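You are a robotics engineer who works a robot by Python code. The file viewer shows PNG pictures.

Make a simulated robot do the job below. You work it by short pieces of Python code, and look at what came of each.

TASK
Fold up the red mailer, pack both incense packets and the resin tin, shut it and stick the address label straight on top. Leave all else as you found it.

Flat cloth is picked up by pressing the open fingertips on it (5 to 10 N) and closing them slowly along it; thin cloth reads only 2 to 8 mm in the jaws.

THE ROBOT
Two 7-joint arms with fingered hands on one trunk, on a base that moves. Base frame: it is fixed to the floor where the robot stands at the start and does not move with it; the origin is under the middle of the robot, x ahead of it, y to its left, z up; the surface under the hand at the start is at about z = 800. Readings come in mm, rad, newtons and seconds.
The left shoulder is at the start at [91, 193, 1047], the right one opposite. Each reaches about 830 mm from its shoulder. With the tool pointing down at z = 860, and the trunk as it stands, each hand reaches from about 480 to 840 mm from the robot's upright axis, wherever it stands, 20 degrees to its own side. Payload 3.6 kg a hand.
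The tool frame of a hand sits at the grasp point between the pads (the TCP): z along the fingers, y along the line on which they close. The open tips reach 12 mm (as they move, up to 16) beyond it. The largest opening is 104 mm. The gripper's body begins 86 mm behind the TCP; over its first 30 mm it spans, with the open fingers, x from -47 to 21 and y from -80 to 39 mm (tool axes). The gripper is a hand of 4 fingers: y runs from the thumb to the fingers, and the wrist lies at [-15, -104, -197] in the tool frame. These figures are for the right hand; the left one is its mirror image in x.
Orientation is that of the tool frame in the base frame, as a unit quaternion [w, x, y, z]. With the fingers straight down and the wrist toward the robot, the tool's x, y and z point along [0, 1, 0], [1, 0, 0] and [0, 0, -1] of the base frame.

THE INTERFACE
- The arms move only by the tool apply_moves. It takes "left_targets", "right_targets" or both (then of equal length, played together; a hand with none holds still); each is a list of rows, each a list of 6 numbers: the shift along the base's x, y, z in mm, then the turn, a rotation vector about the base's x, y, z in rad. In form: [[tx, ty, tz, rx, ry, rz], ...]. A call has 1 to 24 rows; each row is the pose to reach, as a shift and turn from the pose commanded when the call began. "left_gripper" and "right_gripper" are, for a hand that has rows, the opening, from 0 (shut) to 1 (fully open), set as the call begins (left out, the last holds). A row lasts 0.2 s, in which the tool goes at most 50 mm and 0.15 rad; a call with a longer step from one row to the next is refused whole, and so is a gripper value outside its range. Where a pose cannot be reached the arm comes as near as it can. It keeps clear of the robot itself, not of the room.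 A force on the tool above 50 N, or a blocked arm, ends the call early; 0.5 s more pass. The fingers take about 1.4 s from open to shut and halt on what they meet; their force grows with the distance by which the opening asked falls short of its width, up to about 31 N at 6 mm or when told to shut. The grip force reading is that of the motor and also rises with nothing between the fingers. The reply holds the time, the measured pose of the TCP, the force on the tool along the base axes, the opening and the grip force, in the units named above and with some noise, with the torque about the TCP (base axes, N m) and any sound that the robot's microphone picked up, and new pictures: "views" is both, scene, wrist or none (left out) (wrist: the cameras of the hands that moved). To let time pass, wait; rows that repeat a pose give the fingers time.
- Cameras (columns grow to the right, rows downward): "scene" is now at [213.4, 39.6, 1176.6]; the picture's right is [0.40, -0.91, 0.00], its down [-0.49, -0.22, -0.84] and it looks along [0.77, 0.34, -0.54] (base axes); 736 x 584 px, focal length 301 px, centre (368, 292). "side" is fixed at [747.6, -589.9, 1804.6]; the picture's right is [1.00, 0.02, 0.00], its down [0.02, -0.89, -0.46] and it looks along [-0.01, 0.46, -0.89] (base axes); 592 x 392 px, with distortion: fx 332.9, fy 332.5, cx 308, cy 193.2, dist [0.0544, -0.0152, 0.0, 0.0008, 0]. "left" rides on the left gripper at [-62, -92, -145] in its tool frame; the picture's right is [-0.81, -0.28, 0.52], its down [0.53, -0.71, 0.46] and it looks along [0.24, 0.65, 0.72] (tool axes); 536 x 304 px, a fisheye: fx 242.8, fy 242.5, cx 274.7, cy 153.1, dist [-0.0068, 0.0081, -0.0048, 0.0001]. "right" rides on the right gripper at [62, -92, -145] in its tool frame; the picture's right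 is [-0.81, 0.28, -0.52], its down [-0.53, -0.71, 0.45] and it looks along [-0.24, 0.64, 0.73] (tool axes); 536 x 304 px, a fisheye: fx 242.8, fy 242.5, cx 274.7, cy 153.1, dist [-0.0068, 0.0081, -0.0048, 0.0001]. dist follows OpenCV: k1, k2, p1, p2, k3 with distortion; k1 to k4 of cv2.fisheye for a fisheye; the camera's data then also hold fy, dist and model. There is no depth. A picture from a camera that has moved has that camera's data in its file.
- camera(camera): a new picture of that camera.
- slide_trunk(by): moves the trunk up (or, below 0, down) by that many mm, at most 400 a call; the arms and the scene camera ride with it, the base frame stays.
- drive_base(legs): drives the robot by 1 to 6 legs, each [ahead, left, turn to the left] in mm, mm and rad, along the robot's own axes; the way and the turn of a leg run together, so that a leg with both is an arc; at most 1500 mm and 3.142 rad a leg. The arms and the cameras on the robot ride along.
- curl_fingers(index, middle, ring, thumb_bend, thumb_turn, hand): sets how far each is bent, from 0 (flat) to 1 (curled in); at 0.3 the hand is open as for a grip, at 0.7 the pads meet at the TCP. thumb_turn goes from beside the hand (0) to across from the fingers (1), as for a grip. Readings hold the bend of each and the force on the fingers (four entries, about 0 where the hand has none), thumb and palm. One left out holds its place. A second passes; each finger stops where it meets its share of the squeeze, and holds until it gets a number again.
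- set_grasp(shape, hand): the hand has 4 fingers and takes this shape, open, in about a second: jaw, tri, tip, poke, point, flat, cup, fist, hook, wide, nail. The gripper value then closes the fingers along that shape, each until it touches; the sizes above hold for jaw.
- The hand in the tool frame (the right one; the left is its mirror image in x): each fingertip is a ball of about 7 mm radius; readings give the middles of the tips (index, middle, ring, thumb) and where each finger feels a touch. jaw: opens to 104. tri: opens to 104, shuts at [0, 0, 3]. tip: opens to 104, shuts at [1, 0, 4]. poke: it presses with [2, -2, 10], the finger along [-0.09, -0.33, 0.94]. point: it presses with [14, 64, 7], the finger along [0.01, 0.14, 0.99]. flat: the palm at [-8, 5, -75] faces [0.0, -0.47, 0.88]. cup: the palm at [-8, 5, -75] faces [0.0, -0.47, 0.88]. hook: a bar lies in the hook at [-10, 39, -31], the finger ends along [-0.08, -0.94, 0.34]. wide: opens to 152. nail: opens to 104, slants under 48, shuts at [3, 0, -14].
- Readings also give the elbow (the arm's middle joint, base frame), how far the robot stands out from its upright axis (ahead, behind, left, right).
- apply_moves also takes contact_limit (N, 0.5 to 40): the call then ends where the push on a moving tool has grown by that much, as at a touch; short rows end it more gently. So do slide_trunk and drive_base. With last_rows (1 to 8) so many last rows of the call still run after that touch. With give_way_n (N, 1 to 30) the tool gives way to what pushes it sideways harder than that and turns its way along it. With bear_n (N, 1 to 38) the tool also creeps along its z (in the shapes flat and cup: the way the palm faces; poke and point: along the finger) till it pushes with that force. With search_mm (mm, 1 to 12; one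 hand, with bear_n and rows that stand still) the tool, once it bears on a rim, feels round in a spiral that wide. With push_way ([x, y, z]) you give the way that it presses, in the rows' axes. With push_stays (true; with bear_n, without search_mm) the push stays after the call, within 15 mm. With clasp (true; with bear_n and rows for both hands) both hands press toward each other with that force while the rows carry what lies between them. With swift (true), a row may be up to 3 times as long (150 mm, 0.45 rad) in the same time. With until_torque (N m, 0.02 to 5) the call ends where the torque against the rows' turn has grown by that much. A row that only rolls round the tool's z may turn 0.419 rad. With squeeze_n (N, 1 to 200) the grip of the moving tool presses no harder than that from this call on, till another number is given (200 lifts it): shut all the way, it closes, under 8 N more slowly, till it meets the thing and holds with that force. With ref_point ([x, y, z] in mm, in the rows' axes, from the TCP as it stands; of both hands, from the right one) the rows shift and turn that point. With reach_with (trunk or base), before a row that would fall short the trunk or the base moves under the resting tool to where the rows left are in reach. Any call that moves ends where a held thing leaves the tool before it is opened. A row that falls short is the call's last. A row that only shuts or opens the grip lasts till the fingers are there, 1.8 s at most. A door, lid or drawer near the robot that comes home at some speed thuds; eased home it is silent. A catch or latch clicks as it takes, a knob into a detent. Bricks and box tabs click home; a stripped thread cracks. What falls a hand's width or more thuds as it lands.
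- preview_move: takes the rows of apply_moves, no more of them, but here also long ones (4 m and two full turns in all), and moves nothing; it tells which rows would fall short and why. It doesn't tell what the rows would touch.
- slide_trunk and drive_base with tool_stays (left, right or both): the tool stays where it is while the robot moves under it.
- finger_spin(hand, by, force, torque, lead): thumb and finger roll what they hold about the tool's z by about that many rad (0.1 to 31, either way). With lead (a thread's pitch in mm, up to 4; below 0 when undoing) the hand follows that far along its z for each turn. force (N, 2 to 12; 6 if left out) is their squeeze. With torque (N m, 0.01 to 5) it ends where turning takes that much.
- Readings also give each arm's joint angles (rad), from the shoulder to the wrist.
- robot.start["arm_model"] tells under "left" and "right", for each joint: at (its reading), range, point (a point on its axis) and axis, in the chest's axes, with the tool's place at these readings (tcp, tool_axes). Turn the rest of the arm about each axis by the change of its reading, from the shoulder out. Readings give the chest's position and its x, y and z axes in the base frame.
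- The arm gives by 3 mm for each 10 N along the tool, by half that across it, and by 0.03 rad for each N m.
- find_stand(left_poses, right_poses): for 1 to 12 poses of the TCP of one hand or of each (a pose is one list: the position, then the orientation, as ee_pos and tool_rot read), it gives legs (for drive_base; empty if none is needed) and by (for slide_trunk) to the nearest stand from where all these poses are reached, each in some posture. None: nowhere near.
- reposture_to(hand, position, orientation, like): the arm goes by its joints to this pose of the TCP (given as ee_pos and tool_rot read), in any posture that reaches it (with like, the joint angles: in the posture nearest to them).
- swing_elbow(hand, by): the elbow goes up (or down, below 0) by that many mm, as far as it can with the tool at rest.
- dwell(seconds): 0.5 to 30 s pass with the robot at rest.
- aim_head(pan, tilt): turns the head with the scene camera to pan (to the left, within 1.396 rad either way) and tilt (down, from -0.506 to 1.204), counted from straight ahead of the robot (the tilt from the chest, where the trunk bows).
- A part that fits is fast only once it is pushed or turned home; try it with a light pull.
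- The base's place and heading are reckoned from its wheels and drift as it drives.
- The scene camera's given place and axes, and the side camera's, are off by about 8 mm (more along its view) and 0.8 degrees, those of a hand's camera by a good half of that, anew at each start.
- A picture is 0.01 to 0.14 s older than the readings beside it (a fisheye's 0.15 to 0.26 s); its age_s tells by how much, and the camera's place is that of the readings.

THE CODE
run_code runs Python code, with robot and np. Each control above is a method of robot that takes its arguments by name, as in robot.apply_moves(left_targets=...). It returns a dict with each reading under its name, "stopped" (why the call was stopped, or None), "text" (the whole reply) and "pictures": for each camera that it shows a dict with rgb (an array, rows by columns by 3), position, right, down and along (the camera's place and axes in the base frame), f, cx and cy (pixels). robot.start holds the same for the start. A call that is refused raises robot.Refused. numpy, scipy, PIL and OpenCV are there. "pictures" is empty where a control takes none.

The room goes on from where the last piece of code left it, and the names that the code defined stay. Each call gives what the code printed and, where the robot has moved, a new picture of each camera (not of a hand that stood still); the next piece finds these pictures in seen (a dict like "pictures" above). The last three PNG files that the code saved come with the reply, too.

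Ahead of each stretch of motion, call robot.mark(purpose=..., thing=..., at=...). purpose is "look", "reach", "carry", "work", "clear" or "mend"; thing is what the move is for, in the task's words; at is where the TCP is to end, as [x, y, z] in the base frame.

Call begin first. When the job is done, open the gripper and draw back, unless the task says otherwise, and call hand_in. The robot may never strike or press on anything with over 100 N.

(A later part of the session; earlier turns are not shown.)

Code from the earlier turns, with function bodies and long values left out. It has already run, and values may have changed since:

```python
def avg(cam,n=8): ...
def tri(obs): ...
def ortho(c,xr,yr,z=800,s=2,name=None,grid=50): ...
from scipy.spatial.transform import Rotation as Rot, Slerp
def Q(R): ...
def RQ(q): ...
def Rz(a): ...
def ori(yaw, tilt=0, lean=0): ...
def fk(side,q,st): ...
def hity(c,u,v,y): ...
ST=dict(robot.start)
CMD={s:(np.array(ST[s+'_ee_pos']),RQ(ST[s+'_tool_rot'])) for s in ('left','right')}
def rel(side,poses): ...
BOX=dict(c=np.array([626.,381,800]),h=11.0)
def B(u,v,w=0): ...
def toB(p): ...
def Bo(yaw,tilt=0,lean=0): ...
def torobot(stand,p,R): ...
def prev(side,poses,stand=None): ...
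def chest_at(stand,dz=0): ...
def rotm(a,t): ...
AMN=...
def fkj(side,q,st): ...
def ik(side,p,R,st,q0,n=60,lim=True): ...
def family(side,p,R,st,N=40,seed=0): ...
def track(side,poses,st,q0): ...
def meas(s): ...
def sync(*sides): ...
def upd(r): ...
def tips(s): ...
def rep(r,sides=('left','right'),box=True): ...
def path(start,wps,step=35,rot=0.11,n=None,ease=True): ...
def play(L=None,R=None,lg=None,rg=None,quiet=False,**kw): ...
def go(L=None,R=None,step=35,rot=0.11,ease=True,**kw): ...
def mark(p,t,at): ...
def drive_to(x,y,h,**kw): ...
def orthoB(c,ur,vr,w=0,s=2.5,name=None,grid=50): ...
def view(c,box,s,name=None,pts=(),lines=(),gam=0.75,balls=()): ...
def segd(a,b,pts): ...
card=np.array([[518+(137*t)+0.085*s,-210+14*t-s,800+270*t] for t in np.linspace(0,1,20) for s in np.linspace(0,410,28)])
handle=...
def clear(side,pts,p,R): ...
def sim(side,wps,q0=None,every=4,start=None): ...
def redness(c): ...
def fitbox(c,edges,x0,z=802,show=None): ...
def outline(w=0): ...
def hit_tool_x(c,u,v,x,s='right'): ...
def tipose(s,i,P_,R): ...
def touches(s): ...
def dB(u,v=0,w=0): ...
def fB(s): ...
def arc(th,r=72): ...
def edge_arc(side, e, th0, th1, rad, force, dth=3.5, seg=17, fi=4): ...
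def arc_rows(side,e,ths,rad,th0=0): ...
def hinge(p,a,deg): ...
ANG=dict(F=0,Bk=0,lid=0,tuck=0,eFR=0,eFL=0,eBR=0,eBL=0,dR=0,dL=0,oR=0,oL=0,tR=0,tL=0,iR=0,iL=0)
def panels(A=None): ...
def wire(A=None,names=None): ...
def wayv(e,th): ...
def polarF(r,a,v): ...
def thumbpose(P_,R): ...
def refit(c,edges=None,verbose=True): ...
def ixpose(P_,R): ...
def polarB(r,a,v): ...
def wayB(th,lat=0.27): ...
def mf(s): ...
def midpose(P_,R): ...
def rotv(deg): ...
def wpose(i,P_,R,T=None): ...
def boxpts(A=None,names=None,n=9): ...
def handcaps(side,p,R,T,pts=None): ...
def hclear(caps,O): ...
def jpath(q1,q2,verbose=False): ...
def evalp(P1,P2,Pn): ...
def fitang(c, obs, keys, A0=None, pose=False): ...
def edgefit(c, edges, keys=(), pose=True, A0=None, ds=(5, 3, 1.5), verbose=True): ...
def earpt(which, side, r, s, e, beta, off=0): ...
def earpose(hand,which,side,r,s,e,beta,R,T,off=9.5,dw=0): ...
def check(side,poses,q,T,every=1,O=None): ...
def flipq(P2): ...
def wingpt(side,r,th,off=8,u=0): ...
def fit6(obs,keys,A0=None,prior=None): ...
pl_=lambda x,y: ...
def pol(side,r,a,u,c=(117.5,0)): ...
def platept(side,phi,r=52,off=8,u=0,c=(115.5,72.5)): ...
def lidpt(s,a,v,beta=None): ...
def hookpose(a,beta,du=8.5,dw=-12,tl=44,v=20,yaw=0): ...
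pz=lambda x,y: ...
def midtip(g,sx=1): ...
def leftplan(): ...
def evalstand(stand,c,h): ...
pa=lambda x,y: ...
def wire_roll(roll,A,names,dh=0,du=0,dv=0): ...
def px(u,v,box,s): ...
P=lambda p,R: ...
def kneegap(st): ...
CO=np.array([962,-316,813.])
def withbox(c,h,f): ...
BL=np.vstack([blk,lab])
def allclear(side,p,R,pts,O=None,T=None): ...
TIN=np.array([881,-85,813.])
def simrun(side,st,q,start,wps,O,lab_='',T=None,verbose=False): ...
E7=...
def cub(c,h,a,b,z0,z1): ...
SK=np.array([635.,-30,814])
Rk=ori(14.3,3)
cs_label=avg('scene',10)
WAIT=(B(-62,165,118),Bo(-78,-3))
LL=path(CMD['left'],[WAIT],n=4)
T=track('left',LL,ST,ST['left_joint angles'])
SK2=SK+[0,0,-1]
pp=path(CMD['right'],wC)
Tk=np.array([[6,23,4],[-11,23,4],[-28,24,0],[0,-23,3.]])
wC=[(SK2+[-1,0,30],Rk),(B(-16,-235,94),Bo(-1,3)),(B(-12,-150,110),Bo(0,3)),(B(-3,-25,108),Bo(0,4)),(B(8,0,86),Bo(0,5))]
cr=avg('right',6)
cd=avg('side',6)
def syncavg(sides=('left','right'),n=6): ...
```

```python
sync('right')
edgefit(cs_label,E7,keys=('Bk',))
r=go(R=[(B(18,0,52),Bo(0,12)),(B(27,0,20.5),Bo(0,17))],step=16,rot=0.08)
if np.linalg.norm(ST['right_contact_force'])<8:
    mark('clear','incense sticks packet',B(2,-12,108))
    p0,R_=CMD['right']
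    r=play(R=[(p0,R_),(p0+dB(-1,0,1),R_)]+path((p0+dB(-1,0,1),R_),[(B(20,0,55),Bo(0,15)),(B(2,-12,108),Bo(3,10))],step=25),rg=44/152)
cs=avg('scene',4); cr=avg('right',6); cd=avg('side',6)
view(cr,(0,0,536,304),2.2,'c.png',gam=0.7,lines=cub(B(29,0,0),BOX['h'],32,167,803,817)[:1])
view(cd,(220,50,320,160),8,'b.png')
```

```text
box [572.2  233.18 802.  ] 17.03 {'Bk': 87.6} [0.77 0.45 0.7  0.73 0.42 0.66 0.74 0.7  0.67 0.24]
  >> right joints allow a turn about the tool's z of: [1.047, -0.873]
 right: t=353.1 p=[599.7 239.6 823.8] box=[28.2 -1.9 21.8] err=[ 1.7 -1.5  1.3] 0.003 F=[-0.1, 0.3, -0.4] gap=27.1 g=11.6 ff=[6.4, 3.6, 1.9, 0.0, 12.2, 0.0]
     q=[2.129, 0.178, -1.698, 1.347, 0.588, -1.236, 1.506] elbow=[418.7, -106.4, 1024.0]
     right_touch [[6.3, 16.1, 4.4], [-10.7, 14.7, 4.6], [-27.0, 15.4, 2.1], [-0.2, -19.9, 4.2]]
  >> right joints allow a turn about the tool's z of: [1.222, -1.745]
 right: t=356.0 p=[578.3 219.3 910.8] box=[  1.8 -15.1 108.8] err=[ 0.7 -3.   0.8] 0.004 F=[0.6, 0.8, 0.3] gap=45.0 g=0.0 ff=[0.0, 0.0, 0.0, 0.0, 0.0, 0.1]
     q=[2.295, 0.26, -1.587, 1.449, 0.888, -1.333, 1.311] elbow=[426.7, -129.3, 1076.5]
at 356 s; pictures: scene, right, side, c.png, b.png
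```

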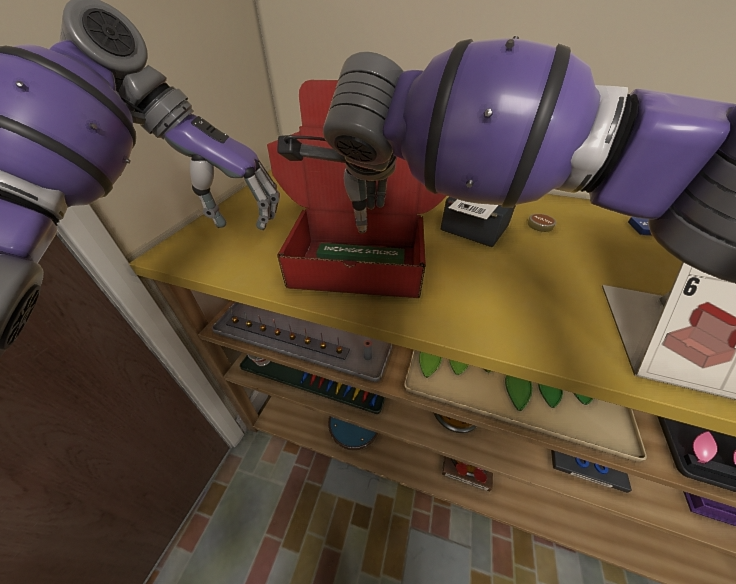

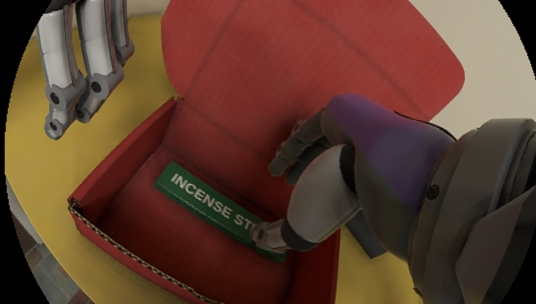

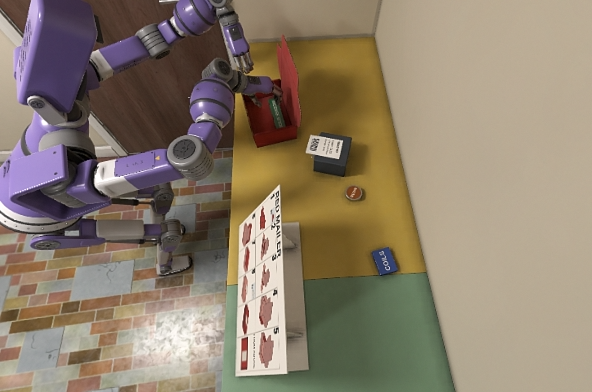

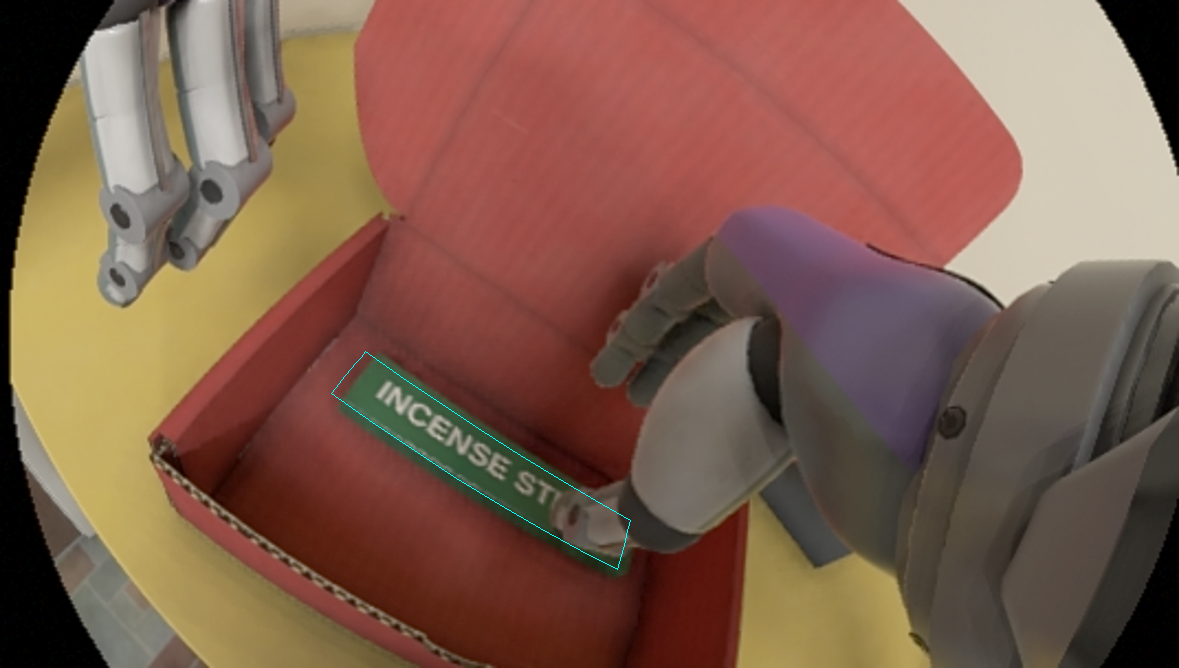

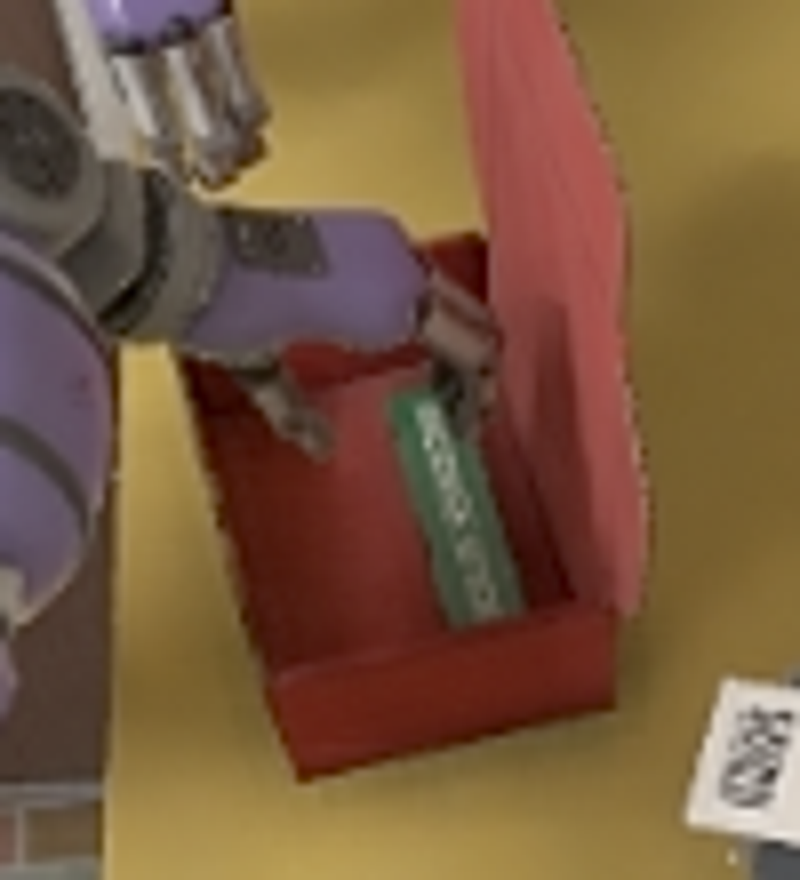

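```python
ANG['lid']=-3
O=boxpts(names=['lid','tuck','dR','dL','F','Bk','oR','oL'])[::3]
x0,y0,h0=ST['robot x, y, heading']; S1=(x0,y0,np.degrees(h0))
def stand_path(Sa,Sb,n=10):
    th=np.radians(Sb[2]-Sa[2]); d=Rz(-(Sa[2]+np.degrees(th)/2))@np.array([Sb[0]-Sa[0],Sb[1]-Sa[1],0]); d/=np.sinc(th/2/np.pi)
    out=[]
    for s in np.arange(1,n+1)/n:
        p=Rz(Sa[2]+np.degrees(th)*s/2)@(d*s*np.sinc(th*s/2/np.pi)); out.append((Sa[0]+p[0],Sa[1]+p[1],Sa[2]+np.degrees(th)*s))
    return out
def ride(pose,Sa,Sb):
    Rr=Rz(Sb[2]-Sa[2]); return (Rr@(pose[0]-[Sa[0],Sa[1],0])+[Sb[0],Sb[1],0],Rr@pose[1])
PRE=(B(-55,-10,125),Bo(-85,0))
def trial(S2,lean=10,v=False):
    print('=====',S2,'knee gap',round(min(kneegap(s) for s in stand_path(S1,S2))))
    q=simrun('left',ST,ST['left_joint angles'],CMD['left'],[PRE],O,'pre')
    for s in stand_path(S1,S2):
        st=chest_at(s); q,pts,ok=ik('left',*PRE,st,q)
    print('after drive',ok,q.round(1),pts[3].round(0),allclear('left',*PRE,pts,O))
    Rc=ori(-74,3,lean)
    way=[(np.array([575,60,930.]),ori(-72,0,2)),(np.array([680,-50,930.]),ori(-74,1,5)),(np.array([850,-190,915.]),ori(-74,2,lean)),(CO+[-12,10,55],Rc)]
    q=simrun('left',st,q,PRE,way+[(CO,Rc)],O,'to coils',verbose=v); print('   ',allclear('left',CO,Rc,fkj('left',q,st)[2],O))
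    Pc=(B(-30,-44,18),Bo(-90,11,lean))
    q=simrun('left',st,q,(CO,Rc),way[::-1]+[(B(-42,-44,105),Bo(-90,5,lean)),Pc],O,'to box',verbose=v)
    Rt=ori(-50,0,0); wt=[(B(-45,-50,108),Bo(-88,3,4)),(np.array([590,40,925.]),ori(-66,0,0)),(np.array([720,-70,925.]),ori(-58,0,0)),(TIN+[-10,0,75],Rt)]
    q=simrun('left',st,q,Pc,wt+[(TIN,Rt)],O,'to tin',verbose=v); print('   ',allclear('left',TIN,Rt,fkj('left',q,st)[2],O))
    Pt=(B(-30,34,17),Bo(-85,-7))
    q=simrun('left',st,q,(TIN,Rt),wt[::-1][:3]+[(B(-45,20,108),Bo(-85,-4)),Pt],O,'to box',verbose=v)
for S2 in ((214,-175,-12),(210,-160,-18)): trial(S2)
```

```text
===== (214, -175, -12) knee gap 36
pre True 6 {'card': 360, 'blk': 179, 'box': 34, 'tab': 156, 'hd': 101, 'self': 86, 'lim': 18} q [ 1.9  0.2 -0.7  1.1  1.4 -1.7 -0.8] el [240. 323. 991.]
after drive True [-0.1  0.9  1.5  2.1  2.  -2.  -0.8] [290. 278. 925.] {'card': 334, 'blk': 179, 'box': 45, 'tab': 160, 'hd': 237}
to coils False 25 {'card': 91, 'blk': 61, 'box': 11, 'tab': 42, 'hd': 236, 'self': 98, 'lim': 0} q [-1.1  2.6  1.7  1.1  1.5 -0.8 -0.4] el [ 642.   80. 1051.]
    {'card': 166, 'blk': 45, 'box': -9, 'tab': 42, 'hd': 506}
to box False 27 {'card': 91, 'blk': 60, 'box': 0, 'tab': 41, 'hd': 225, 'self': 90, 'lim': 0} q [-0.6  0.8  1.3  2.1  2.1 -1.3 -1.4] el [211. 270. 975.]
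to tin True 21 {'card': 107, 'blk': 5, 'box': -42, 'tab': 46, 'hd': 224, 'self': 91, 'lim': 5} q [-1.1  2.2  1.7  1.5  1.6 -0.9 -0.2] el [ 593.  177. 1019.]
    {'card': 186, 'blk': 5, 'box': -42, 'tab': 46, 'hd': 404}
to box True 24 {'card': 107, 'blk': 12, 'box': -34, 'tab': 58, 'hd': 213, 'self': 98, 'lim': 10} q [-0.8  0.9  1.5  1.9  2.  -1.4 -1.3] el [ 232.  287. 1022.]
===== (210, -160, -18) knee gap 33
pre True 6 {'card': 360, 'blk': 179, 'box': 34, 'tab': 156, 'hd': 101, 'self': 86, 'lim': 18} q [ 1.9  0.2 -0.7  1.1  1.4 -1.7 -0.8] el [240. 323. 991.]
after drive True [-0.2  0.8  1.7  2.1  2.1 -2.  -0.8] [292. 275. 923.] {'card': 328, 'blk': 179, 'box': 45, 'tab': 160, 'hd': 238}
to coils False 25 {'card': 91, 'blk': 61, 'box': 17, 'tab': 42, 'hd': 241, 'self': 92, 'lim': 0} q [-1.1  2.6  1.8  1.   1.5 -0.8 -0.4] el [ 662.   48. 1043.]
    {'card': 153, 'blk': 54, 'box': 2, 'tab': 42, 'hd': 538}
to box False 27 {'card': 91, 'blk': 60, 'box': -10, 'tab': 41, 'hd': 224, 'self': 80, 'lim': 0} q [-0.6  0.6  1.4  2.1  2.1 -1.3 -1.4] el [213. 263. 967.]
to tin True 21 {'card': 107, 'blk': 5, 'box': -49, 'tab': 46, 'hd': 225, 'self': 82, 'lim': 0} q [-1.2  2.1  1.7  1.5  1.5 -0.9 -0.1] el [ 600.  186. 1017.]
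    {'card': 186, 'blk': 5, 'box': -49, 'tab': 46, 'hd': 396}
to box True 24 {'card': 107, 'blk': 12, 'box': -41, 'tab': 58, 'hd': 214, 'self': 89, 'lim': 5} q [-0.8  0.8  1.5  2.   2.  -1.5 -1.3] el [ 234.  282. 1013.]
at 356 s; pictures: none, as the robot has not moved
```

```python
from scipy.spatial import cKDTree
OBS={}
def setobs():
    OBS['box']=cKDTree(boxpts(names=['lid','tuck','dR','dL','F','Bk','oR','oL'])); OBS['card']=cKDTree(card); OBS['blk']=cKDTree(BL); OBS['hd']=cKDTree(handle)
setobs()
def spheres(side,q,st,p,R,g=60):
    t,Rt,pts,J=fkj(side,q,st); pts=np.array(pts); ax=J[3:,3]; S=[]; H=[]
    def seg(a,b,r,n,L=S):
        for s in np.linspace(0,1,n): L.append([*(a+(b-a)*s),r])
    seg(pts[2],pts[3],50,5); seg(pts[3]-ax*28,pts[3]+ax*28,52,2); seg(pts[3],pts[4],52,3)
    m=pts[4]+(pts[5]-pts[4])*0.45; S.append([*m,72]); seg(pts[5],pts[6],52,2)
    sx=1 if side=='right' else -1; f=lambda a:p+R@(np.array(a,float)*[sx,1,1]); h=g/2+7
    for x in (8,-32):
        seg(f([x,36,-82]),f([x,min(h+24,82),-40]),10,3,H); seg(f([x,min(h+24,82),-40]),f([x*0.85,h,3]),8,3,H); seg(f([x*0.7-3,25,-85]),f([-12,-45,-135]),19,3,H)
    seg(f([0,-55,-100]),f([0,-58,-55]),20,3,H); seg(f([0,-58,-55]),f([0,-h,3]),9,4,H); seg(f([-13,-60,-150]),f([-15,-104,-197]),42,2,H); H.append([*f([62,-94,-148]),24])
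    return np.array(S),np.array(H),pts
def clr(side,q,st,p,R,g=60):
    S,H,pts=spheres(side,q,st,p,R,g); A=np.vstack([S,H]); c={}
    for k in('card','blk','hd'): c[k]=round((OBS[k].query(A[:,:3])[0]-A[:,3]).min())
    c['armbox']=round((OBS['box'].query(S[:,:3])[0]-S[:,3]).min()); c['handbox']=round((OBS['box'].query(H[:,:3])[0]-H[:,3]).min())
    dx=np.maximum(461.5-0.096*S[:,1]-S[:,0],0); c['tab']=round((np.hypot(dx,np.maximum(S[:,2]-800,0))-S[:,3]).min())
    c['wall']=round((640+(A[:,0]-400)*0.083-A[:,1]-A[:,3]).min())
    m=AMN[side]; c['lim']=round(100*min((q-m['lo']).min(),(m['hi']-q).min()))
    return c,pts
def simrun(side,st,q,start,wps,lab_='',verbose=False,g=60,show=True):
    pp=path(start,wps,rot=0.125); worst={}; okall=True
    for i,(p,R) in enumerate(pp):
        q,pts,ok=ik(side,p,R,st,q); c,pts=clr(side,q,st,p,R,g); okall&=ok
        for k,v in c.items(): worst[k]=min(worst.get(k,999),v)
        if verbose: print(i,ok,p.round(0),pts[3].round(0),q.round(1),c)
    if show: print(lab_,okall,len(pp),worst,'q',q.round(1),'el',pts[3].round(0))
    simrun.w=worst; return q
def simride(side,q,pose,Sa,Sb,lab_='ride',g=60):
    worst={}
    for s in stand_path(Sa,Sb,14):
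        p,R=ride(pose,Sa,s); c,pts=clr(side,q,chest_at(s),p,R,g)
        for k,v in c.items(): worst[k]=min(worst.get(k,999),v)
    print(lab_,worst,'tcp',p.round(0),'el',pts[3].round(0)); return (p,R)
def swivel(side,q,st,pose,dz):
    q=np.array(q,float); z0=fkj(side,q,st)[2][3][2]
    for _ in range(200):
        t,Rt,pts,J=fkj(side,q,st)
        if (pts[3][2]-z0-dz)*np.sign(dz)>=0: break
        n=np.linalg.svd(J)[2][-1]; s=np.sign(fkj(side,q+n*0.01,st)[2][3][2]-pts[3][2])*np.sign(dz)
        q=ik(side,*pose,st,q+n*s*0.03)[0]
    return q
def trialC(F,dz=110,ty=10,lean=12,v=False):
    print('=====',F,'knee gap',round(min(kneegap(s) for s in stand_path(S1,F))),dz,ty)
    RP=(np.array([x0,y0,0])+Rz(S1[2])@np.array([560,200,945.]),ori(S1[2]-35,0,0))
    q=simrun('left',ST,ST['left_joint angles'],CMD['left'],[RP],'pre'); q=swivel('left',q,ST,RP,dz)
    P0=simride('left',q,RP,S1,F); st=chest_at(F)
    Rt=ori(ty,0,0)
    q=simrun('left',st,q,P0,[(TIN+[-8,-8,80],Rt),(TIN,Rt)],'to tin',verbose=v,g=80)
    wt=[(TIN+[-8,-8,80],Rt),(np.array([730,-75,925.]),ori(ty-25,0,0)),(np.array([600,30,925.]),ori(-50,0,0)),(B(-42,-60,108),Bo(-80,5,0))]
    Pt=(B(-30,-48,18),Bo(-85,10))
    q=simrun('left',st,q,(TIN,Rt),wt+[Pt],'to box',verbose=v)
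    Rc=ori(-74,3,lean)
    way=[(B(-42,-55,108),Bo(-86,5,0)),(np.array([600,30,930.]),ori(-72,0,2)),(np.array([700,-70,930.]),ori(-74,1,5)),(np.array([850,-200,915.]),ori(-74,2,lean)),(CO+[-12,10,55],Rc)]
    q=simrun('left',st,q,Pt,way+[(CO,Rc)],'to coils',verbose=v,g=90)
    return q
for F in ((218,-250,-15),(232,-280,-6),(222,-290,-15)):
    for dz in (60,130): trialC(F,dz)
```

```text
===== (218, -250, -15) knee gap 36 60 10
pre True 8 {'card': 515, 'blk': 306, 'hd': 92, 'armbox': 141, 'handbox': 36, 'tab': 209, 'wall': 116, 'lim': 20} q [ 1.7  0.8 -0.5  1.8  1.2 -1.7  0.1] el [104. 432. 952.]
ride {'card': 35, 'blk': 61, 'hd': 107, 'armbox': 32, 'handbox': -5, 'tab': 137, 'wall': 115, 'lim': 60} tcp [ 811. -202.  945.] el [ 605.   95. 1014.]
to tin True 13 {'card': 40, 'blk': 43, 'hd': 487, 'armbox': 8, 'handbox': 158, 'tab': 100, 'wall': 470, 'lim': 45} q [ 1.7  1.1 -1.1  1.8  0.8 -1.4  1.1] el [577. 120. 979.]
to box True 21 {'card': 43, 'blk': 51, 'hd': 266, 'armbox': 8, 'handbox': 5, 'tab': 107, 'wall': 286, 'lim': 9} q [ 2.2  2.3 -1.7  1.7  2.3 -1.4 -1.6] el [ 252.  208. 1033.]
to coils True 26 {'card': 83, 'blk': 60, 'hd': 268, 'armbox': 30, 'handbox': 1, 'tab': 110, 'wall': 289, 'lim': 28} q [ 2.   0.4 -1.2  0.9  1.5 -1.  -0.8] el [660. -60. 989.]
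===== (218, -250, -15) knee gap 36 130 10
pre True 8 {'card': 515, 'blk': 306, 'hd': 92, 'armbox': 141, 'handbox': 36, 'tab': 209, 'wall': 116, 'lim': 20} q [ 1.7  0.8 -0.5  1.8  1.2 -1.7  0.1] el [104. 432. 952.]
ride {'card': 35, 'blk': 61, 'hd': 108, 'armbox': 38, 'handbox': -5, 'tab': 205, 'wall': 112, 'lim': 58} tcp [ 811. -202.  945.] el [ 590.  114. 1084.]
to tin True 13 {'card': 40, 'blk': 43, 'hd': 481, 'armbox': 20, 'handbox': 158, 'tab': 114, 'wall': 464, 'lim': 56} q [ 2.2  1.1 -1.7  1.8  0.9 -1.2  1.3] el [ 583.  125. 1048.]
to box True 21 {'card': 43, 'blk': 51, 'hd': 274, 'armbox': 31, 'handbox': 5, 'tab': 103, 'wall': 287, 'lim': 9} q [ 2.7  2.3 -1.8  1.7  2.1 -1.7 -1.4] el [260. 194. 947.]
to coils True 26 {'card': 83, 'blk': 60, 'hd': 273, 'armbox': 43, 'handbox': 1, 'tab': 110, 'wall': 290, 'lim': 21} q [ 2.1  0.5 -1.7  0.9  1.9 -0.8 -0.8] el [ 664.  -55. 1032.]
===== (232, -280, -6) knee gap 36 60 10
pre True 8 {'card': 515, 'blk': 306, 'hd': 92, 'armbox': 141, 'handbox': 36, 'tab': 209, 'wall': 116, 'lim': 20} q [ 1.7  0.8 -0.5  1.8  1.2 -1.7  0.1] el [104. 432. 952.]
ride {'card': 62, 'blk': 61, 'hd': 109, 'armbox': 36, 'handbox': -4, 'tab': 137, 'wall': 116, 'lim': 60} tcp [ 810. -140.  945.] el [ 561.  121. 1014.]
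to tin True 11 {'card': 63, 'blk': 43, 'hd': 474, 'armbox': 18, 'handbox': 158, 'tab': 91, 'wall': 467, 'lim': 45} q [ 1.8  0.9 -1.1  1.7  0.8 -1.4  1. ] el [565. 106. 970.]
to box True 21 {'card': 43, 'blk': 51, 'hd': 268, 'armbox': 20, 'handbox': 5, 'tab': 101, 'wall': 287, 'lim': 15} q [ 2.   2.  -1.7  1.6  2.5 -1.3 -1.7] el [ 260.  204. 1063.]
to coils True 26 {'card': 63, 'blk': 60, 'hd': 270, 'armbox': 34, 'handbox': 1, 'tab': 110, 'wall': 290, 'lim': 35} q [ 2.   0.2 -1.1  0.8  1.5 -1.  -0.9] el [648. -81. 990.]
===== (232, -280, -6) knee gap 36 130 10
pre True 8 {'card': 515, 'blk': 306, 'hd': 92, 'armbox': 141, 'handbox': 36, 'tab': 209, 'wall': 116, 'lim': 20} q [ 1.7  0.8 -0.5  1.8  1.2 -1.7  0.1] el [104. 432. 952.]
ride {'card': 62, 'blk': 61, 'hd': 112, 'armbox': 39, 'handbox': -4, 'tab': 205, 'wall': 114, 'lim': 58} tcp [ 810. -140.  945.] el [ 542.  138. 1084.]
to tin True 11 {'card': 63, 'blk': 43, 'hd': 465, 'armbox': 29, 'handbox': 158, 'tab': 114, 'wall': 459, 'lim': 57} q [ 2.2  0.9 -1.7  1.7  1.  -1.2  1.2] el [ 571.  113. 1049.]
to box True 21 {'card': 43, 'blk': 51, 'hd': 271, 'armbox': 40, 'handbox': 5, 'tab': 107, 'wall': 287, 'lim': 15} q [ 2.6  2.1 -1.9  1.6  2.2 -1.6 -1.5] el [255. 196. 985.]
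to coils True 26 {'card': 68, 'blk': 60, 'hd': 272, 'armbox': 50, 'handbox': 1, 'tab': 110, 'wall': 290, 'lim': 28} q [ 2.1  0.3 -1.6  0.8  2.  -0.8 -0.9] el [ 652.  -75. 1028.]
===== (222, -290, -15) knee gap 36 60 10
pre True 8 {'card': 515, 'blk': 306, 'hd': 92, 'armbox': 141, 'handbox': 36, 'tab': 209, 'wall': 116, 'lim': 20} q [ 1.7  0.8 -0.5  1.8  1.2 -1.7  0.1] el [104. 432. 952.]
ride {'card': 28, 'blk': 61, 'hd': 109, 'armbox': 42, 'handbox': -7, 'tab': 137, 'wall': 117, 'lim': 60} tcp [ 815. -242.  945.] el [ 609.   55. 1014.]
to tin True 13 {'card': 35, 'blk': 43, 'hd': 497, 'armbox': 25, 'handbox': 158, 'tab': 108, 'wall': 489, 'lim': 51} q [ 1.7  1.2 -1.   1.8  0.8 -1.3  1. ] el [560. 103. 988.]
to box True 21 {'card': 43, 'blk': 51, 'hd': 280, 'armbox': 26, 'handbox': 5, 'tab': 107, 'wall': 287, 'lim': 15} q [ 2.3  2.2 -1.7  1.5  2.4 -1.5 -1.7] el [ 269.  172. 1032.]
to coils True 26 {'card': 78, 'blk': 60, 'hd': 282, 'armbox': 44, 'handbox': 1, 'tab': 110, 'wall': 290, 'lim': 31} q [ 1.9  0.6 -1.2  1.   1.6 -1.  -0.8] el [658. -63. 989.]
===== (222, -290, -15) knee gap 36 130 10
pre True 8 {'card': 515, 'blk': 306, 'hd': 92, 'armbox': 141, 'handbox': 36, 'tab': 209, 'wall': 116, 'lim': 20} q [ 1.7  0.8 -0.5  1.8  1.2 -1.7  0.1] el [104. 432. 952.]
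ride {'card': 28, 'blk': 61, 'hd': 110, 'armbox': 47, 'handbox': -7, 'tab': 205, 'wall': 115, 'lim': 58} tcp [ 815. -242.  945.] el [ 594.   74. 1084.]
to tin True 13 {'card': 35, 'blk': 43, 'hd': 494, 'armbox': 33, 'handbox': 158, 'tab': 114, 'wall': 486, 'lim': 56} q [ 2.2  1.2 -1.7  1.8  1.  -1.1  1.2] el [ 565.  107. 1046.]
to box True 21 {'card': 43, 'blk': 51, 'hd': 288, 'armbox': 42, 'handbox': 5, 'tab': 105, 'wall': 287, 'lim': 15} q [ 2.7  2.3 -1.8  1.5  2.1 -1.7 -1.5] el [277. 160. 955.]
to coils True 26 {'card': 82, 'blk': 60, 'hd': 287, 'armbox': 54, 'handbox': 1, 'tab': 110, 'wall': 290, 'lim': 13} q [ 2.2  0.6 -1.7  1.   2.  -0.8 -0.8] el [ 663.  -59. 1036.]
at 356 s; pictures: none, as the robot has not moved
```

```python
F=(230,-275,-8)
def rob(a,b,z,S=None):
    S=S or S1; return np.array([S[0],S[1],0])+Rz(S[2])@np.array([a,b,z])
for a,b,yw,tl in ((540,170,-30,0),(520,200,-30,0),(530,190,-35,8)):
    RP=(rob(a,b,945),ori(S1[2]+yw,tl,0))
    q=simrun('left',ST,ST['left_joint angles'],CMD['left'],[RP],'pre',g=46); q=swivel('left',q,ST,RP,120)
    P0=simride('left',q,RP,S1,F)
RPR=(rob(280,-420,885),ori(S1[2]+35,0,0))
q=simrun('right',ST,ST['right_joint angles'],CMD['right'],[(np.array([520,90,925.]),ori(24,6)),(np.array([440,-130,910.]),ori(40,2)),RPR],'park',verbose=True,g=44)
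simride('right',q,RPR,S1,F);
```

```text
pre True 9 {'card': 501, 'blk': 311, 'hd': 93, 'armbox': 141, 'handbox': 37, 'tab': 209, 'wall': 119, 'lim': 20} q [ 1.7  0.7 -0.5  2.   1.2 -1.7  0.3] el [111. 427. 948.]
ride {'card': 15, 'blk': 61, 'hd': 109, 'armbox': 67, 'handbox': 2, 'tab': 192, 'wall': 116, 'lim': 55} tcp [ 788. -182.  945.] el [ 563.  125. 1071.]
pre True 9 {'card': 520, 'blk': 313, 'hd': 92, 'armbox': 143, 'handbox': 38, 'tab': 209, 'wall': 107, 'lim': 20} q [ 1.6  0.8 -0.4  2.   1.2 -1.7  0.3] el [ 79. 441. 948.]
ride {'card': 37, 'blk': 61, 'hd': 113, 'armbox': 67, 'handbox': 8, 'tab': 191, 'wall': 105, 'lim': 49} tcp [ 773. -149.  945.] el [ 536.  149. 1070.]
pre True 8 {'card': 517, 'blk': 313, 'hd': 90, 'armbox': 144, 'handbox': 38, 'tab': 209, 'wall': 106, 'lim': 21} q [ 1.5  0.8 -0.4  2.1  1.2 -1.6  0.2] el [ 65. 440. 932.]
ride {'card': 44, 'blk': 66, 'hd': 112, 'armbox': 61, 'handbox': 13, 'tab': 176, 'wall': 101, 'lim': 46} tcp [ 781. -161.  945.] el [ 525.  158. 1055.]
0 True [569. 203. 913.] [ 429. -147. 1080.] [ 2.3  0.3 -1.6  1.5  0.9 -1.4  1.3] {'card': 146, 'blk': 147, 'hd': 380, 'armbox': 129, 'handbox': 41, 'tab': 201, 'wall': 399, 'lim': 65}
1 True [560. 183. 917.] [ 432. -168. 1082.] [ 2.3  0.4 -1.6  1.6  0.9 -1.4  1.3] {'card': 140, 'blk': 147, 'hd': 398, 'armbox': 136, 'handbox': 35, 'tab': 205, 'wall': 419, 'lim': 63}
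2 True [550. 162. 920.] [ 433. -190. 1084.] [ 2.3  0.5 -1.6  1.7  0.9 -1.4  1.3] {'card': 138, 'blk': 151, 'hd': 417, 'armbox': 143, 'handbox': 32, 'tab': 208, 'wall': 441, 'lim': 61}
3 True [540. 138. 923.] [ 432. -214. 1086.] [ 2.3  0.5 -1.6  1.8  1.  -1.4  1.3] {'card': 139, 'blk': 158, 'hd': 440, 'armbox': 151, 'handbox': 34, 'tab': 210, 'wall': 464, 'lim': 59}
4 True [529. 112. 924.] [ 429. -240. 1087.] [ 2.3  0.6 -1.5  1.9  1.  -1.4  1.3] {'card': 143, 'blk': 165, 'hd': 465, 'armbox': 160, 'handbox': 42, 'tab': 212, 'wall': 491, 'lim': 58}
5 True [517.  83. 925.] [ 424. -270. 1086.] [ 2.3  0.7 -1.5  2.   1.  -1.4  1.3] {'card': 150, 'blk': 170, 'hd': 493, 'armbox': 172, 'handbox': 43, 'tab': 213, 'wall': 521, 'lim': 48}
6 True [505.  52. 924.] [ 413. -304. 1084.] [ 2.3  0.8 -1.5  2.1  1.  -1.4  1.3] {'card': 160, 'blk': 175, 'hd': 527, 'armbox': 188, 'handbox': 49, 'tab': 214, 'wall': 556, 'lim': 37}
7 True [492.  18. 923.] [ 397. -341. 1080.] [ 2.4  1.  -1.5  2.2  1.1 -1.4  1.2] {'card': 168, 'blk': 182, 'hd': 564, 'armbox': 208, 'handbox': 72, 'tab': 217, 'wall': 592, 'lim': 27}
8 True [479. -17. 920.] [ 374. -379. 1075.] [ 2.4  1.1 -1.5  2.3  1.1 -1.3  1.1] {'card': 175, 'blk': 193, 'hd': 603, 'armbox': 232, 'handbox': 103, 'tab': 221, 'wall': 624, 'lim': 18}
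9 True [465. -54. 917.] [ 344. -416. 1068.] [ 2.4  1.3 -1.5  2.4  1.2 -1.3  1. ] {'card': 151, 'blk': 210, 'hd': 643, 'armbox': 259, 'handbox': 137, 'tab': 222, 'wall': 657, 'lim': 11}
10 True [453. -90. 914.] [ 306. -449. 1061.] [ 2.4  1.4 -1.5  2.5  1.3 -1.2  0.8] {'card': 125, 'blk': 230, 'hd': 674, 'armbox': 288, 'handbox': 169, 'tab': 222, 'wall': 691, 'lim': 6}
11 True [ 441. -126.  910.] [ 264. -475. 1053.] [ 2.4  1.6 -1.5  2.5  1.4 -1.2  0.7] {'card': 105, 'blk': 253, 'hd': 704, 'armbox': 317, 'handbox': 200, 'tab': 223, 'wall': 724, 'lim': 3}
12 True [ 430. -161.  907.] [ 220. -494. 1045.] [ 2.4  1.7 -1.5  2.5  1.5 -1.1  0.5] {'card': 93, 'blk': 277, 'hd': 733, 'armbox': 347, 'handbox': 232, 'tab': 224, 'wall': 755, 'lim': 3}
13 True [ 421. -193.  904.] [ 180. -504. 1038.] [ 2.4  1.9 -1.5  2.5  1.6 -1.1  0.2] {'card': 90, 'blk': 301, 'hd': 762, 'armbox': 376, 'handbox': 262, 'tab': 225, 'wall': 785, 'lim': 4}
14 True [ 412. -223.  900.] [ 146. -508. 1032.] [ 2.4  2.  -1.5  2.4  1.7 -1.1  0. ] {'card': 96, 'blk': 324, 'hd': 788, 'armbox': 403, 'handbox': 291, 'tab': 226, 'wall': 812, 'lim': 7}
15 True [ 405. -250.  897.] [ 119. -509. 1026.] [ 2.4  2.1 -1.5  2.4  1.8 -1.1 -0.1] {'card': 103, 'blk': 346, 'hd': 813, 'armbox': 428, 'handbox': 317, 'tab': 226, 'wall': 838, 'lim': 11}
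16 True [ 398. -275.  894.] [  99. -508. 1021.] [ 2.4  2.1 -1.5  2.4  1.8 -1.2 -0.3] {'card': 110, 'blk': 366, 'hd': 835, 'armbox': 450, 'handbox': 341, 'tab': 227, 'wall': 854, 'lim': 15}
17 True [ 392. -298.  891.] [  84. -506. 1017.] [ 2.4  2.2 -1.5  2.3  1.9 -1.2 -0.4] {'card': 115, 'blk': 385, 'hd': 834, 'armbox': 471, 'handbox': 363, 'tab': 227, 'wall': 852, 'lim': 20}
18 True [ 387. -319.  888.] [  73. -504. 1014.] [ 2.4  2.2 -1.5  2.3  1.9 -1.3 -0.5] {'card': 120, 'blk': 402, 'hd': 833, 'armbox': 490, 'handbox': 384, 'tab': 227, 'wall': 851, 'lim': 25}
19 True [ 382. -339.  885.] [  64. -502. 1011.] [ 2.4  2.2 -1.5  2.2  2.  -1.3 -0.6] {'card': 125, 'blk': 419, 'hd': 833, 'armbox': 509, 'handbox': 404, 'tab': 227, 'wall': 850, 'lim': 31}
park True 20 {'card': 90, 'blk': 147, 'hd': 380, 'armbox': 129, 'handbox': 32, 'tab': 201, 'wall': 399, 'lim': 3} q [ 2.4  2.2 -1.5  2.2  2.  -1.3 -0.6] el [  64. -502. 1011.]
ride {'card': 76, 'blk': 425, 'hd': 851, 'armbox': 535, 'handbox': 418, 'tab': 219, 'wall': 870, 'lim': 31} tcp [ 449. -730.  885.] el [  88. -716. 1012.]
at 356 s; pictures: none, as the robot has not moved
```

```python
for a,b,z,yw in ((300,-400,780,60),(310,-380,740,60),(320,-390,850,70)):
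    RPR=(rob(a,b,z),ori(S1[2]+yw,0,0))
    wP=[(np.array([535,90,925.]),ori(40,4)),(np.array([465,-90,905.]),ori(70,0)),(np.array([425,-215,(z+900)/2.]),ori(80,0)),RPR]
    q=simrun('right',ST,ST['right_joint angles'],CMD['right'],wP,'park',g=44)
    simride('right',q,RPR,S1,F)
for a,b,yw,tl,ln in ((500,215,-40,10,0),(510,205,-40,10,0),(490,200,-50,10,0)):
    RP=(rob(a,b,945),ori(S1[2]+yw,tl,ln))
    q=simrun('left',ST,ST['left_joint angles'],CMD['left'],[RP],'pre',g=46); q=swivel('left',q,ST,RP,130)
    P0=simride('left',q,RP,S1,F); print(q.round(1))
```

```text
park True 20 {'card': 65, 'blk': 142, 'hd': 387, 'armbox': 130, 'handbox': 35, 'tab': 115, 'wall': 405, 'lim': 28} q [ 2.1  2.  -1.8  2.1  2.1 -1.  -1.2] el [ 126. -509. 1046.]
ride {'card': 17, 'blk': 393, 'hd': 854, 'armbox': 484, 'handbox': 384, 'tab': 104, 'wall': 876, 'lim': 44} tcp [ 471. -713.  780.] el [ 138. -753. 1048.]
park True 20 {'card': 59, 'blk': 142, 'hd': 387, 'armbox': 130, 'handbox': 35, 'tab': 83, 'wall': 406, 'lim': 28} q [ 2.1  1.9 -1.9  2.1  2.1 -0.9 -1.2] el [ 151. -508. 1047.]
ride {'card': 5, 'blk': 383, 'hd': 854, 'armbox': 459, 'handbox': 362, 'tab': 65, 'wall': 877, 'lim': 44} tcp [ 484. -694.  740.] el [ 161. -764. 1049.]
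park True 19 {'card': 81, 'blk': 142, 'hd': 386, 'armbox': 129, 'handbox': 34, 'tab': 164, 'wall': 405, 'lim': 29} q [ 2.2  1.9 -1.6  2.   2.2 -1.3 -1.2] el [ 157. -507. 1042.]
ride {'card': 30, 'blk': 370, 'hd': 855, 'armbox': 474, 'handbox': 362, 'tab': 158, 'wall': 878, 'lim': 48} tcp [ 493. -706.  850.] el [ 166. -767. 1044.]
pre True 8 {'card': 523, 'blk': 316, 'hd': 84, 'armbox': 147, 'handbox': 39, 'tab': 209, 'wall': 95, 'lim': 20} q [ 1.4  1.  -0.2  2.1  1.4 -1.5  0.1] el [ 18. 450. 930.]
ride {'card': 90, 'blk': 68, 'hd': 118, 'armbox': 65, 'handbox': 24, 'tab': 184, 'wall': 94, 'lim': 40} tcp [ 755. -132.  945.] el [ 482.  183. 1063.]
[ 2.3  1.3 -1.4  2.1  1.6 -0.9  0.1]
pre True 8 {'card': 522, 'blk': 315, 'hd': 87, 'armbox': 146, 'handbox': 39, 'tab': 209, 'wall': 99, 'lim': 20} q [ 1.4  0.9 -0.3  2.1  1.4 -1.5  0.1] el [ 33. 446. 928.]
ride {'card': 77, 'blk': 68, 'hd': 114, 'armbox': 61, 'handbox': 20, 'tab': 182, 'wall': 96, 'lim': 42} tcp [ 764. -143.  945.] el [ 495.  176. 1061.]
[ 2.3  1.3 -1.4  2.1  1.6 -1.   0.1]
pre True 6 {'card': 517, 'blk': 318, 'hd': 87, 'armbox': 152, 'handbox': 39, 'tab': 210, 'wall': 98, 'lim': 20} q [ 1.4  0.9 -0.2  2.1  1.5 -1.5 -0.1] el [ 28. 446. 926.]
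ride {'card': 88, 'blk': 71, 'hd': 113, 'armbox': 58, 'handbox': 47, 'tab': 180, 'wall': 95, 'lim': 43} tcp [ 743. -145.  945.] el [ 489.  180. 1059.]
[ 2.2  1.3 -1.4  2.1  1.8 -1.  -0.1]
at 356 s; pictures: none, as the robot has not moved
```

```python
RPR=(rob(265,-410,830),ori(S1[2]+62,0,0))
wP=[(np.array([535,90,925.]),ori(40,4)),(np.array([465,-90,910.]),ori(70,0)),(np.array([420,-215,875.]),ori(80,0)),RPR]
q=simrun('right',ST,ST['right_joint angles'],CMD['right'],wP,'park',g=44); simride('right',q,RPR,S1,F)
RP=(rob(505,205,945),ori(S1[2]-45,10,0))
RR=path(CMD['right'],wP,step=42,rot=0.125); LL=path(CMD['left'],[RP],n=len(RR))
print(len(RR)); print(robot.preview_move(left_targets=rel('left',LL),right_targets=rel('right',RR))['text'])
mark('clear','incense sticks packet',RPR[0])
r=play(L=LL,R=RR,lg=80/152)
mark('reach','resin tin',TIN)
dz=1062-ST['left_elbow'][2]; r=upd(robot.swing_elbow(hand='left',by=float(dz))); rep(r)
simride('left',ST['left_joint angles'],meas('left'),S1,F,g=80); simride('right',ST['right_joint angles'],meas('right'),S1,F)
```

```text
park True 21 {'card': 85, 'blk': 142, 'hd': 386, 'armbox': 129, 'handbox': 34, 'tab': 173, 'wall': 405, 'lim': 29} q [ 2.2  2.2 -1.7  2.1  2.1 -1.3 -1.2] el [  86. -507. 1038.]
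ride {'card': 70, 'blk': 425, 'hd': 853, 'armbox': 519, 'handbox': 411, 'tab': 163, 'wall': 873, 'lim': 40} tcp [ 435. -718.  830.] el [ 104. -731. 1040.]
17
every row is in reach
left fingertips at the last pose, as now bent (base frame): [[385.0, 308.0, 947.0], [392.0, 323.0, 947.0], [399.0, 339.0, 951.0], [333.0, 337.0, 938.0]]
right fingertips at the last pose, as now bent (base frame): [[362.0, -309.0, 826.0], [379.0, -310.0, 827.0], [395.0, -311.0, 830.0], [362.0, -368.0, 827.0]]
  >> left joints allow a turn about the tool's z of: [2.967, -2.793]
  >> right joints allow a turn about the tool's z of: [1.047, -1.745]
 left: t=360.0 p=[360.4 324.4 946.2] box=[-175.8  149.2  144.2] err=[-0.4 -0.3  1.2] 0.006 F=[-0.1, -0.6, 0.4] gap=77.4 g=0.1 ff=[0.1, 0.0, 0.0, 0.0, 0.0, 0.0]
     q=[1.403, 0.906, -0.232, 2.058, 1.421, -1.525, -0.024] elbow=[36.3, 443.8, 922.9]
 right: t=360.0 p=[ 364.7 -336.2  828.4] box=[-365.1 -483.7   26.4] err=[ 0.7 -0.7 -1.6] 0.007 F=[0.2, -0.6, -0.8] gap=45.0 g=0.2 ff=[0.0, 0.0, 0.0, 0.1, 0.0, 0.0]
     q=[2.225, 2.157, -1.653, 2.105, 2.129, -1.278, -1.234] elbow=[87.3, -506.9, 1037.9]
 left: t=361.8 p=[360.4 325.1 947. ] box=[-175.6  149.9  145. ] err=[-0.4  0.4  2. ] 0.005 F=[-0.4, 0.3, -0.1] gap=77.4 g=0.1 ff=[0.0, 0.1, 0.0, 0.0, 0.0, 0.0]
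     q=[2.265, 1.3, -1.395, 2.058, 1.728, -0.962, -0.028] elbow=[-28.4, 474.7, 1058.5]
 right: t=361.8 p=[ 364.6 -336.4  828.4] box=[-365.3 -483.8   26.4] err=[ 0.6 -0.9 -1.6] 0.007 F=[-0.2, 0.4, -0.5] gap=45.0 g=0.0 ff=[0.1, 0.0, 0.0, 0.0, 0.0, 0.1]
     q=[2.246, 2.159, -1.665, 2.105, 2.119, -1.288, -1.227] elbow=[89.6, -506.3, 1034.6]
ride {'card': 89, 'blk': 70, 'hd': 111, 'armbox': 56, 'handbox': 29, 'tab': 182, 'wall': 96, 'lim': 46} tcp [ 758. -142.  947.] el [ 495.  177. 1061.]
ride {'card': 70, 'blk': 426, 'hd': 853, 'armbox': 519, 'handbox': 412, 'tab': 161, 'wall': 873, 'lim': 41} tcp [ 435. -719.  828.] el [ 105. -732. 1037.]
at 362 s; pictures: scene, right, left, side
```

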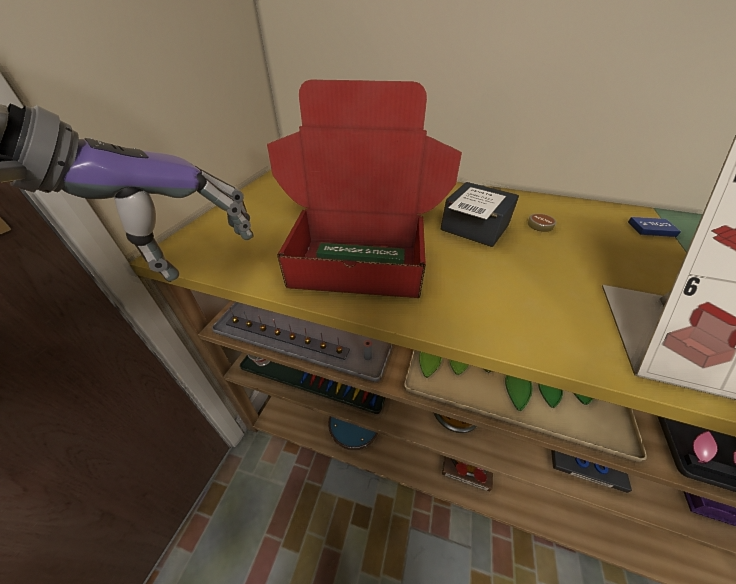

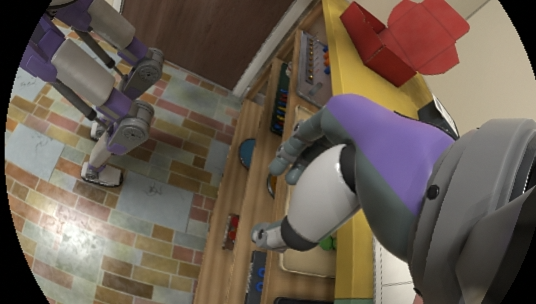

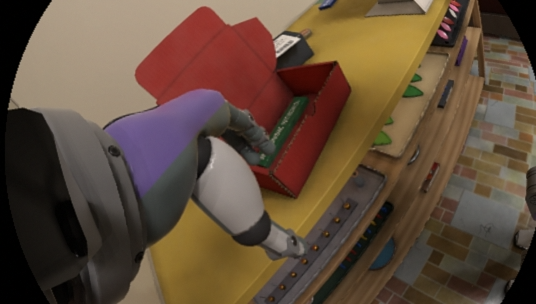

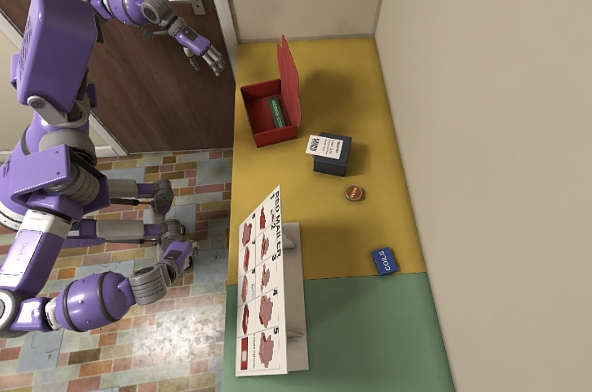

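```python
cs1=avg('scene',12); cl=avg('left',6); cr=avg('right',6); cd1=avg('side',10)
E8=[('base',0,1,0.05,0.9),('dL',5,6),('dL',4,5),('dL',3,4),('dR',3,4),('dR',4,5),('dR',5,6),('tuck',0,1),('tuck',3,4,0.1,0.9),('tuck',6,7),('oL',0,1)]
edgefit(cs1,E8,keys=('Bk','lid'))
view(cs1,(380,320,700,500),3.5,'a.png'); view(cl,(330,20,500,220),5,'b.png')
view(cs1,(430,170,700,260),4.4,'c.png',lines=cub((962,-316),16,54,72,800,815)+[[TIN*[1,1,0]+[28*np.cos(a),28*np.sin(a),z] for a in np.linspace(0,6.29,16)] for z in (800,818)])
```

```text
box [572.73 232.14 802.  ] 17.68 {'Bk': 88.3, 'lid': -5.3} [0.75 0.68 0.74 0.59 0.68 0.74 0.32 0.67 0.75 0.76 0.49]
at 362 s; pictures: a.png, b.png, c.png
```

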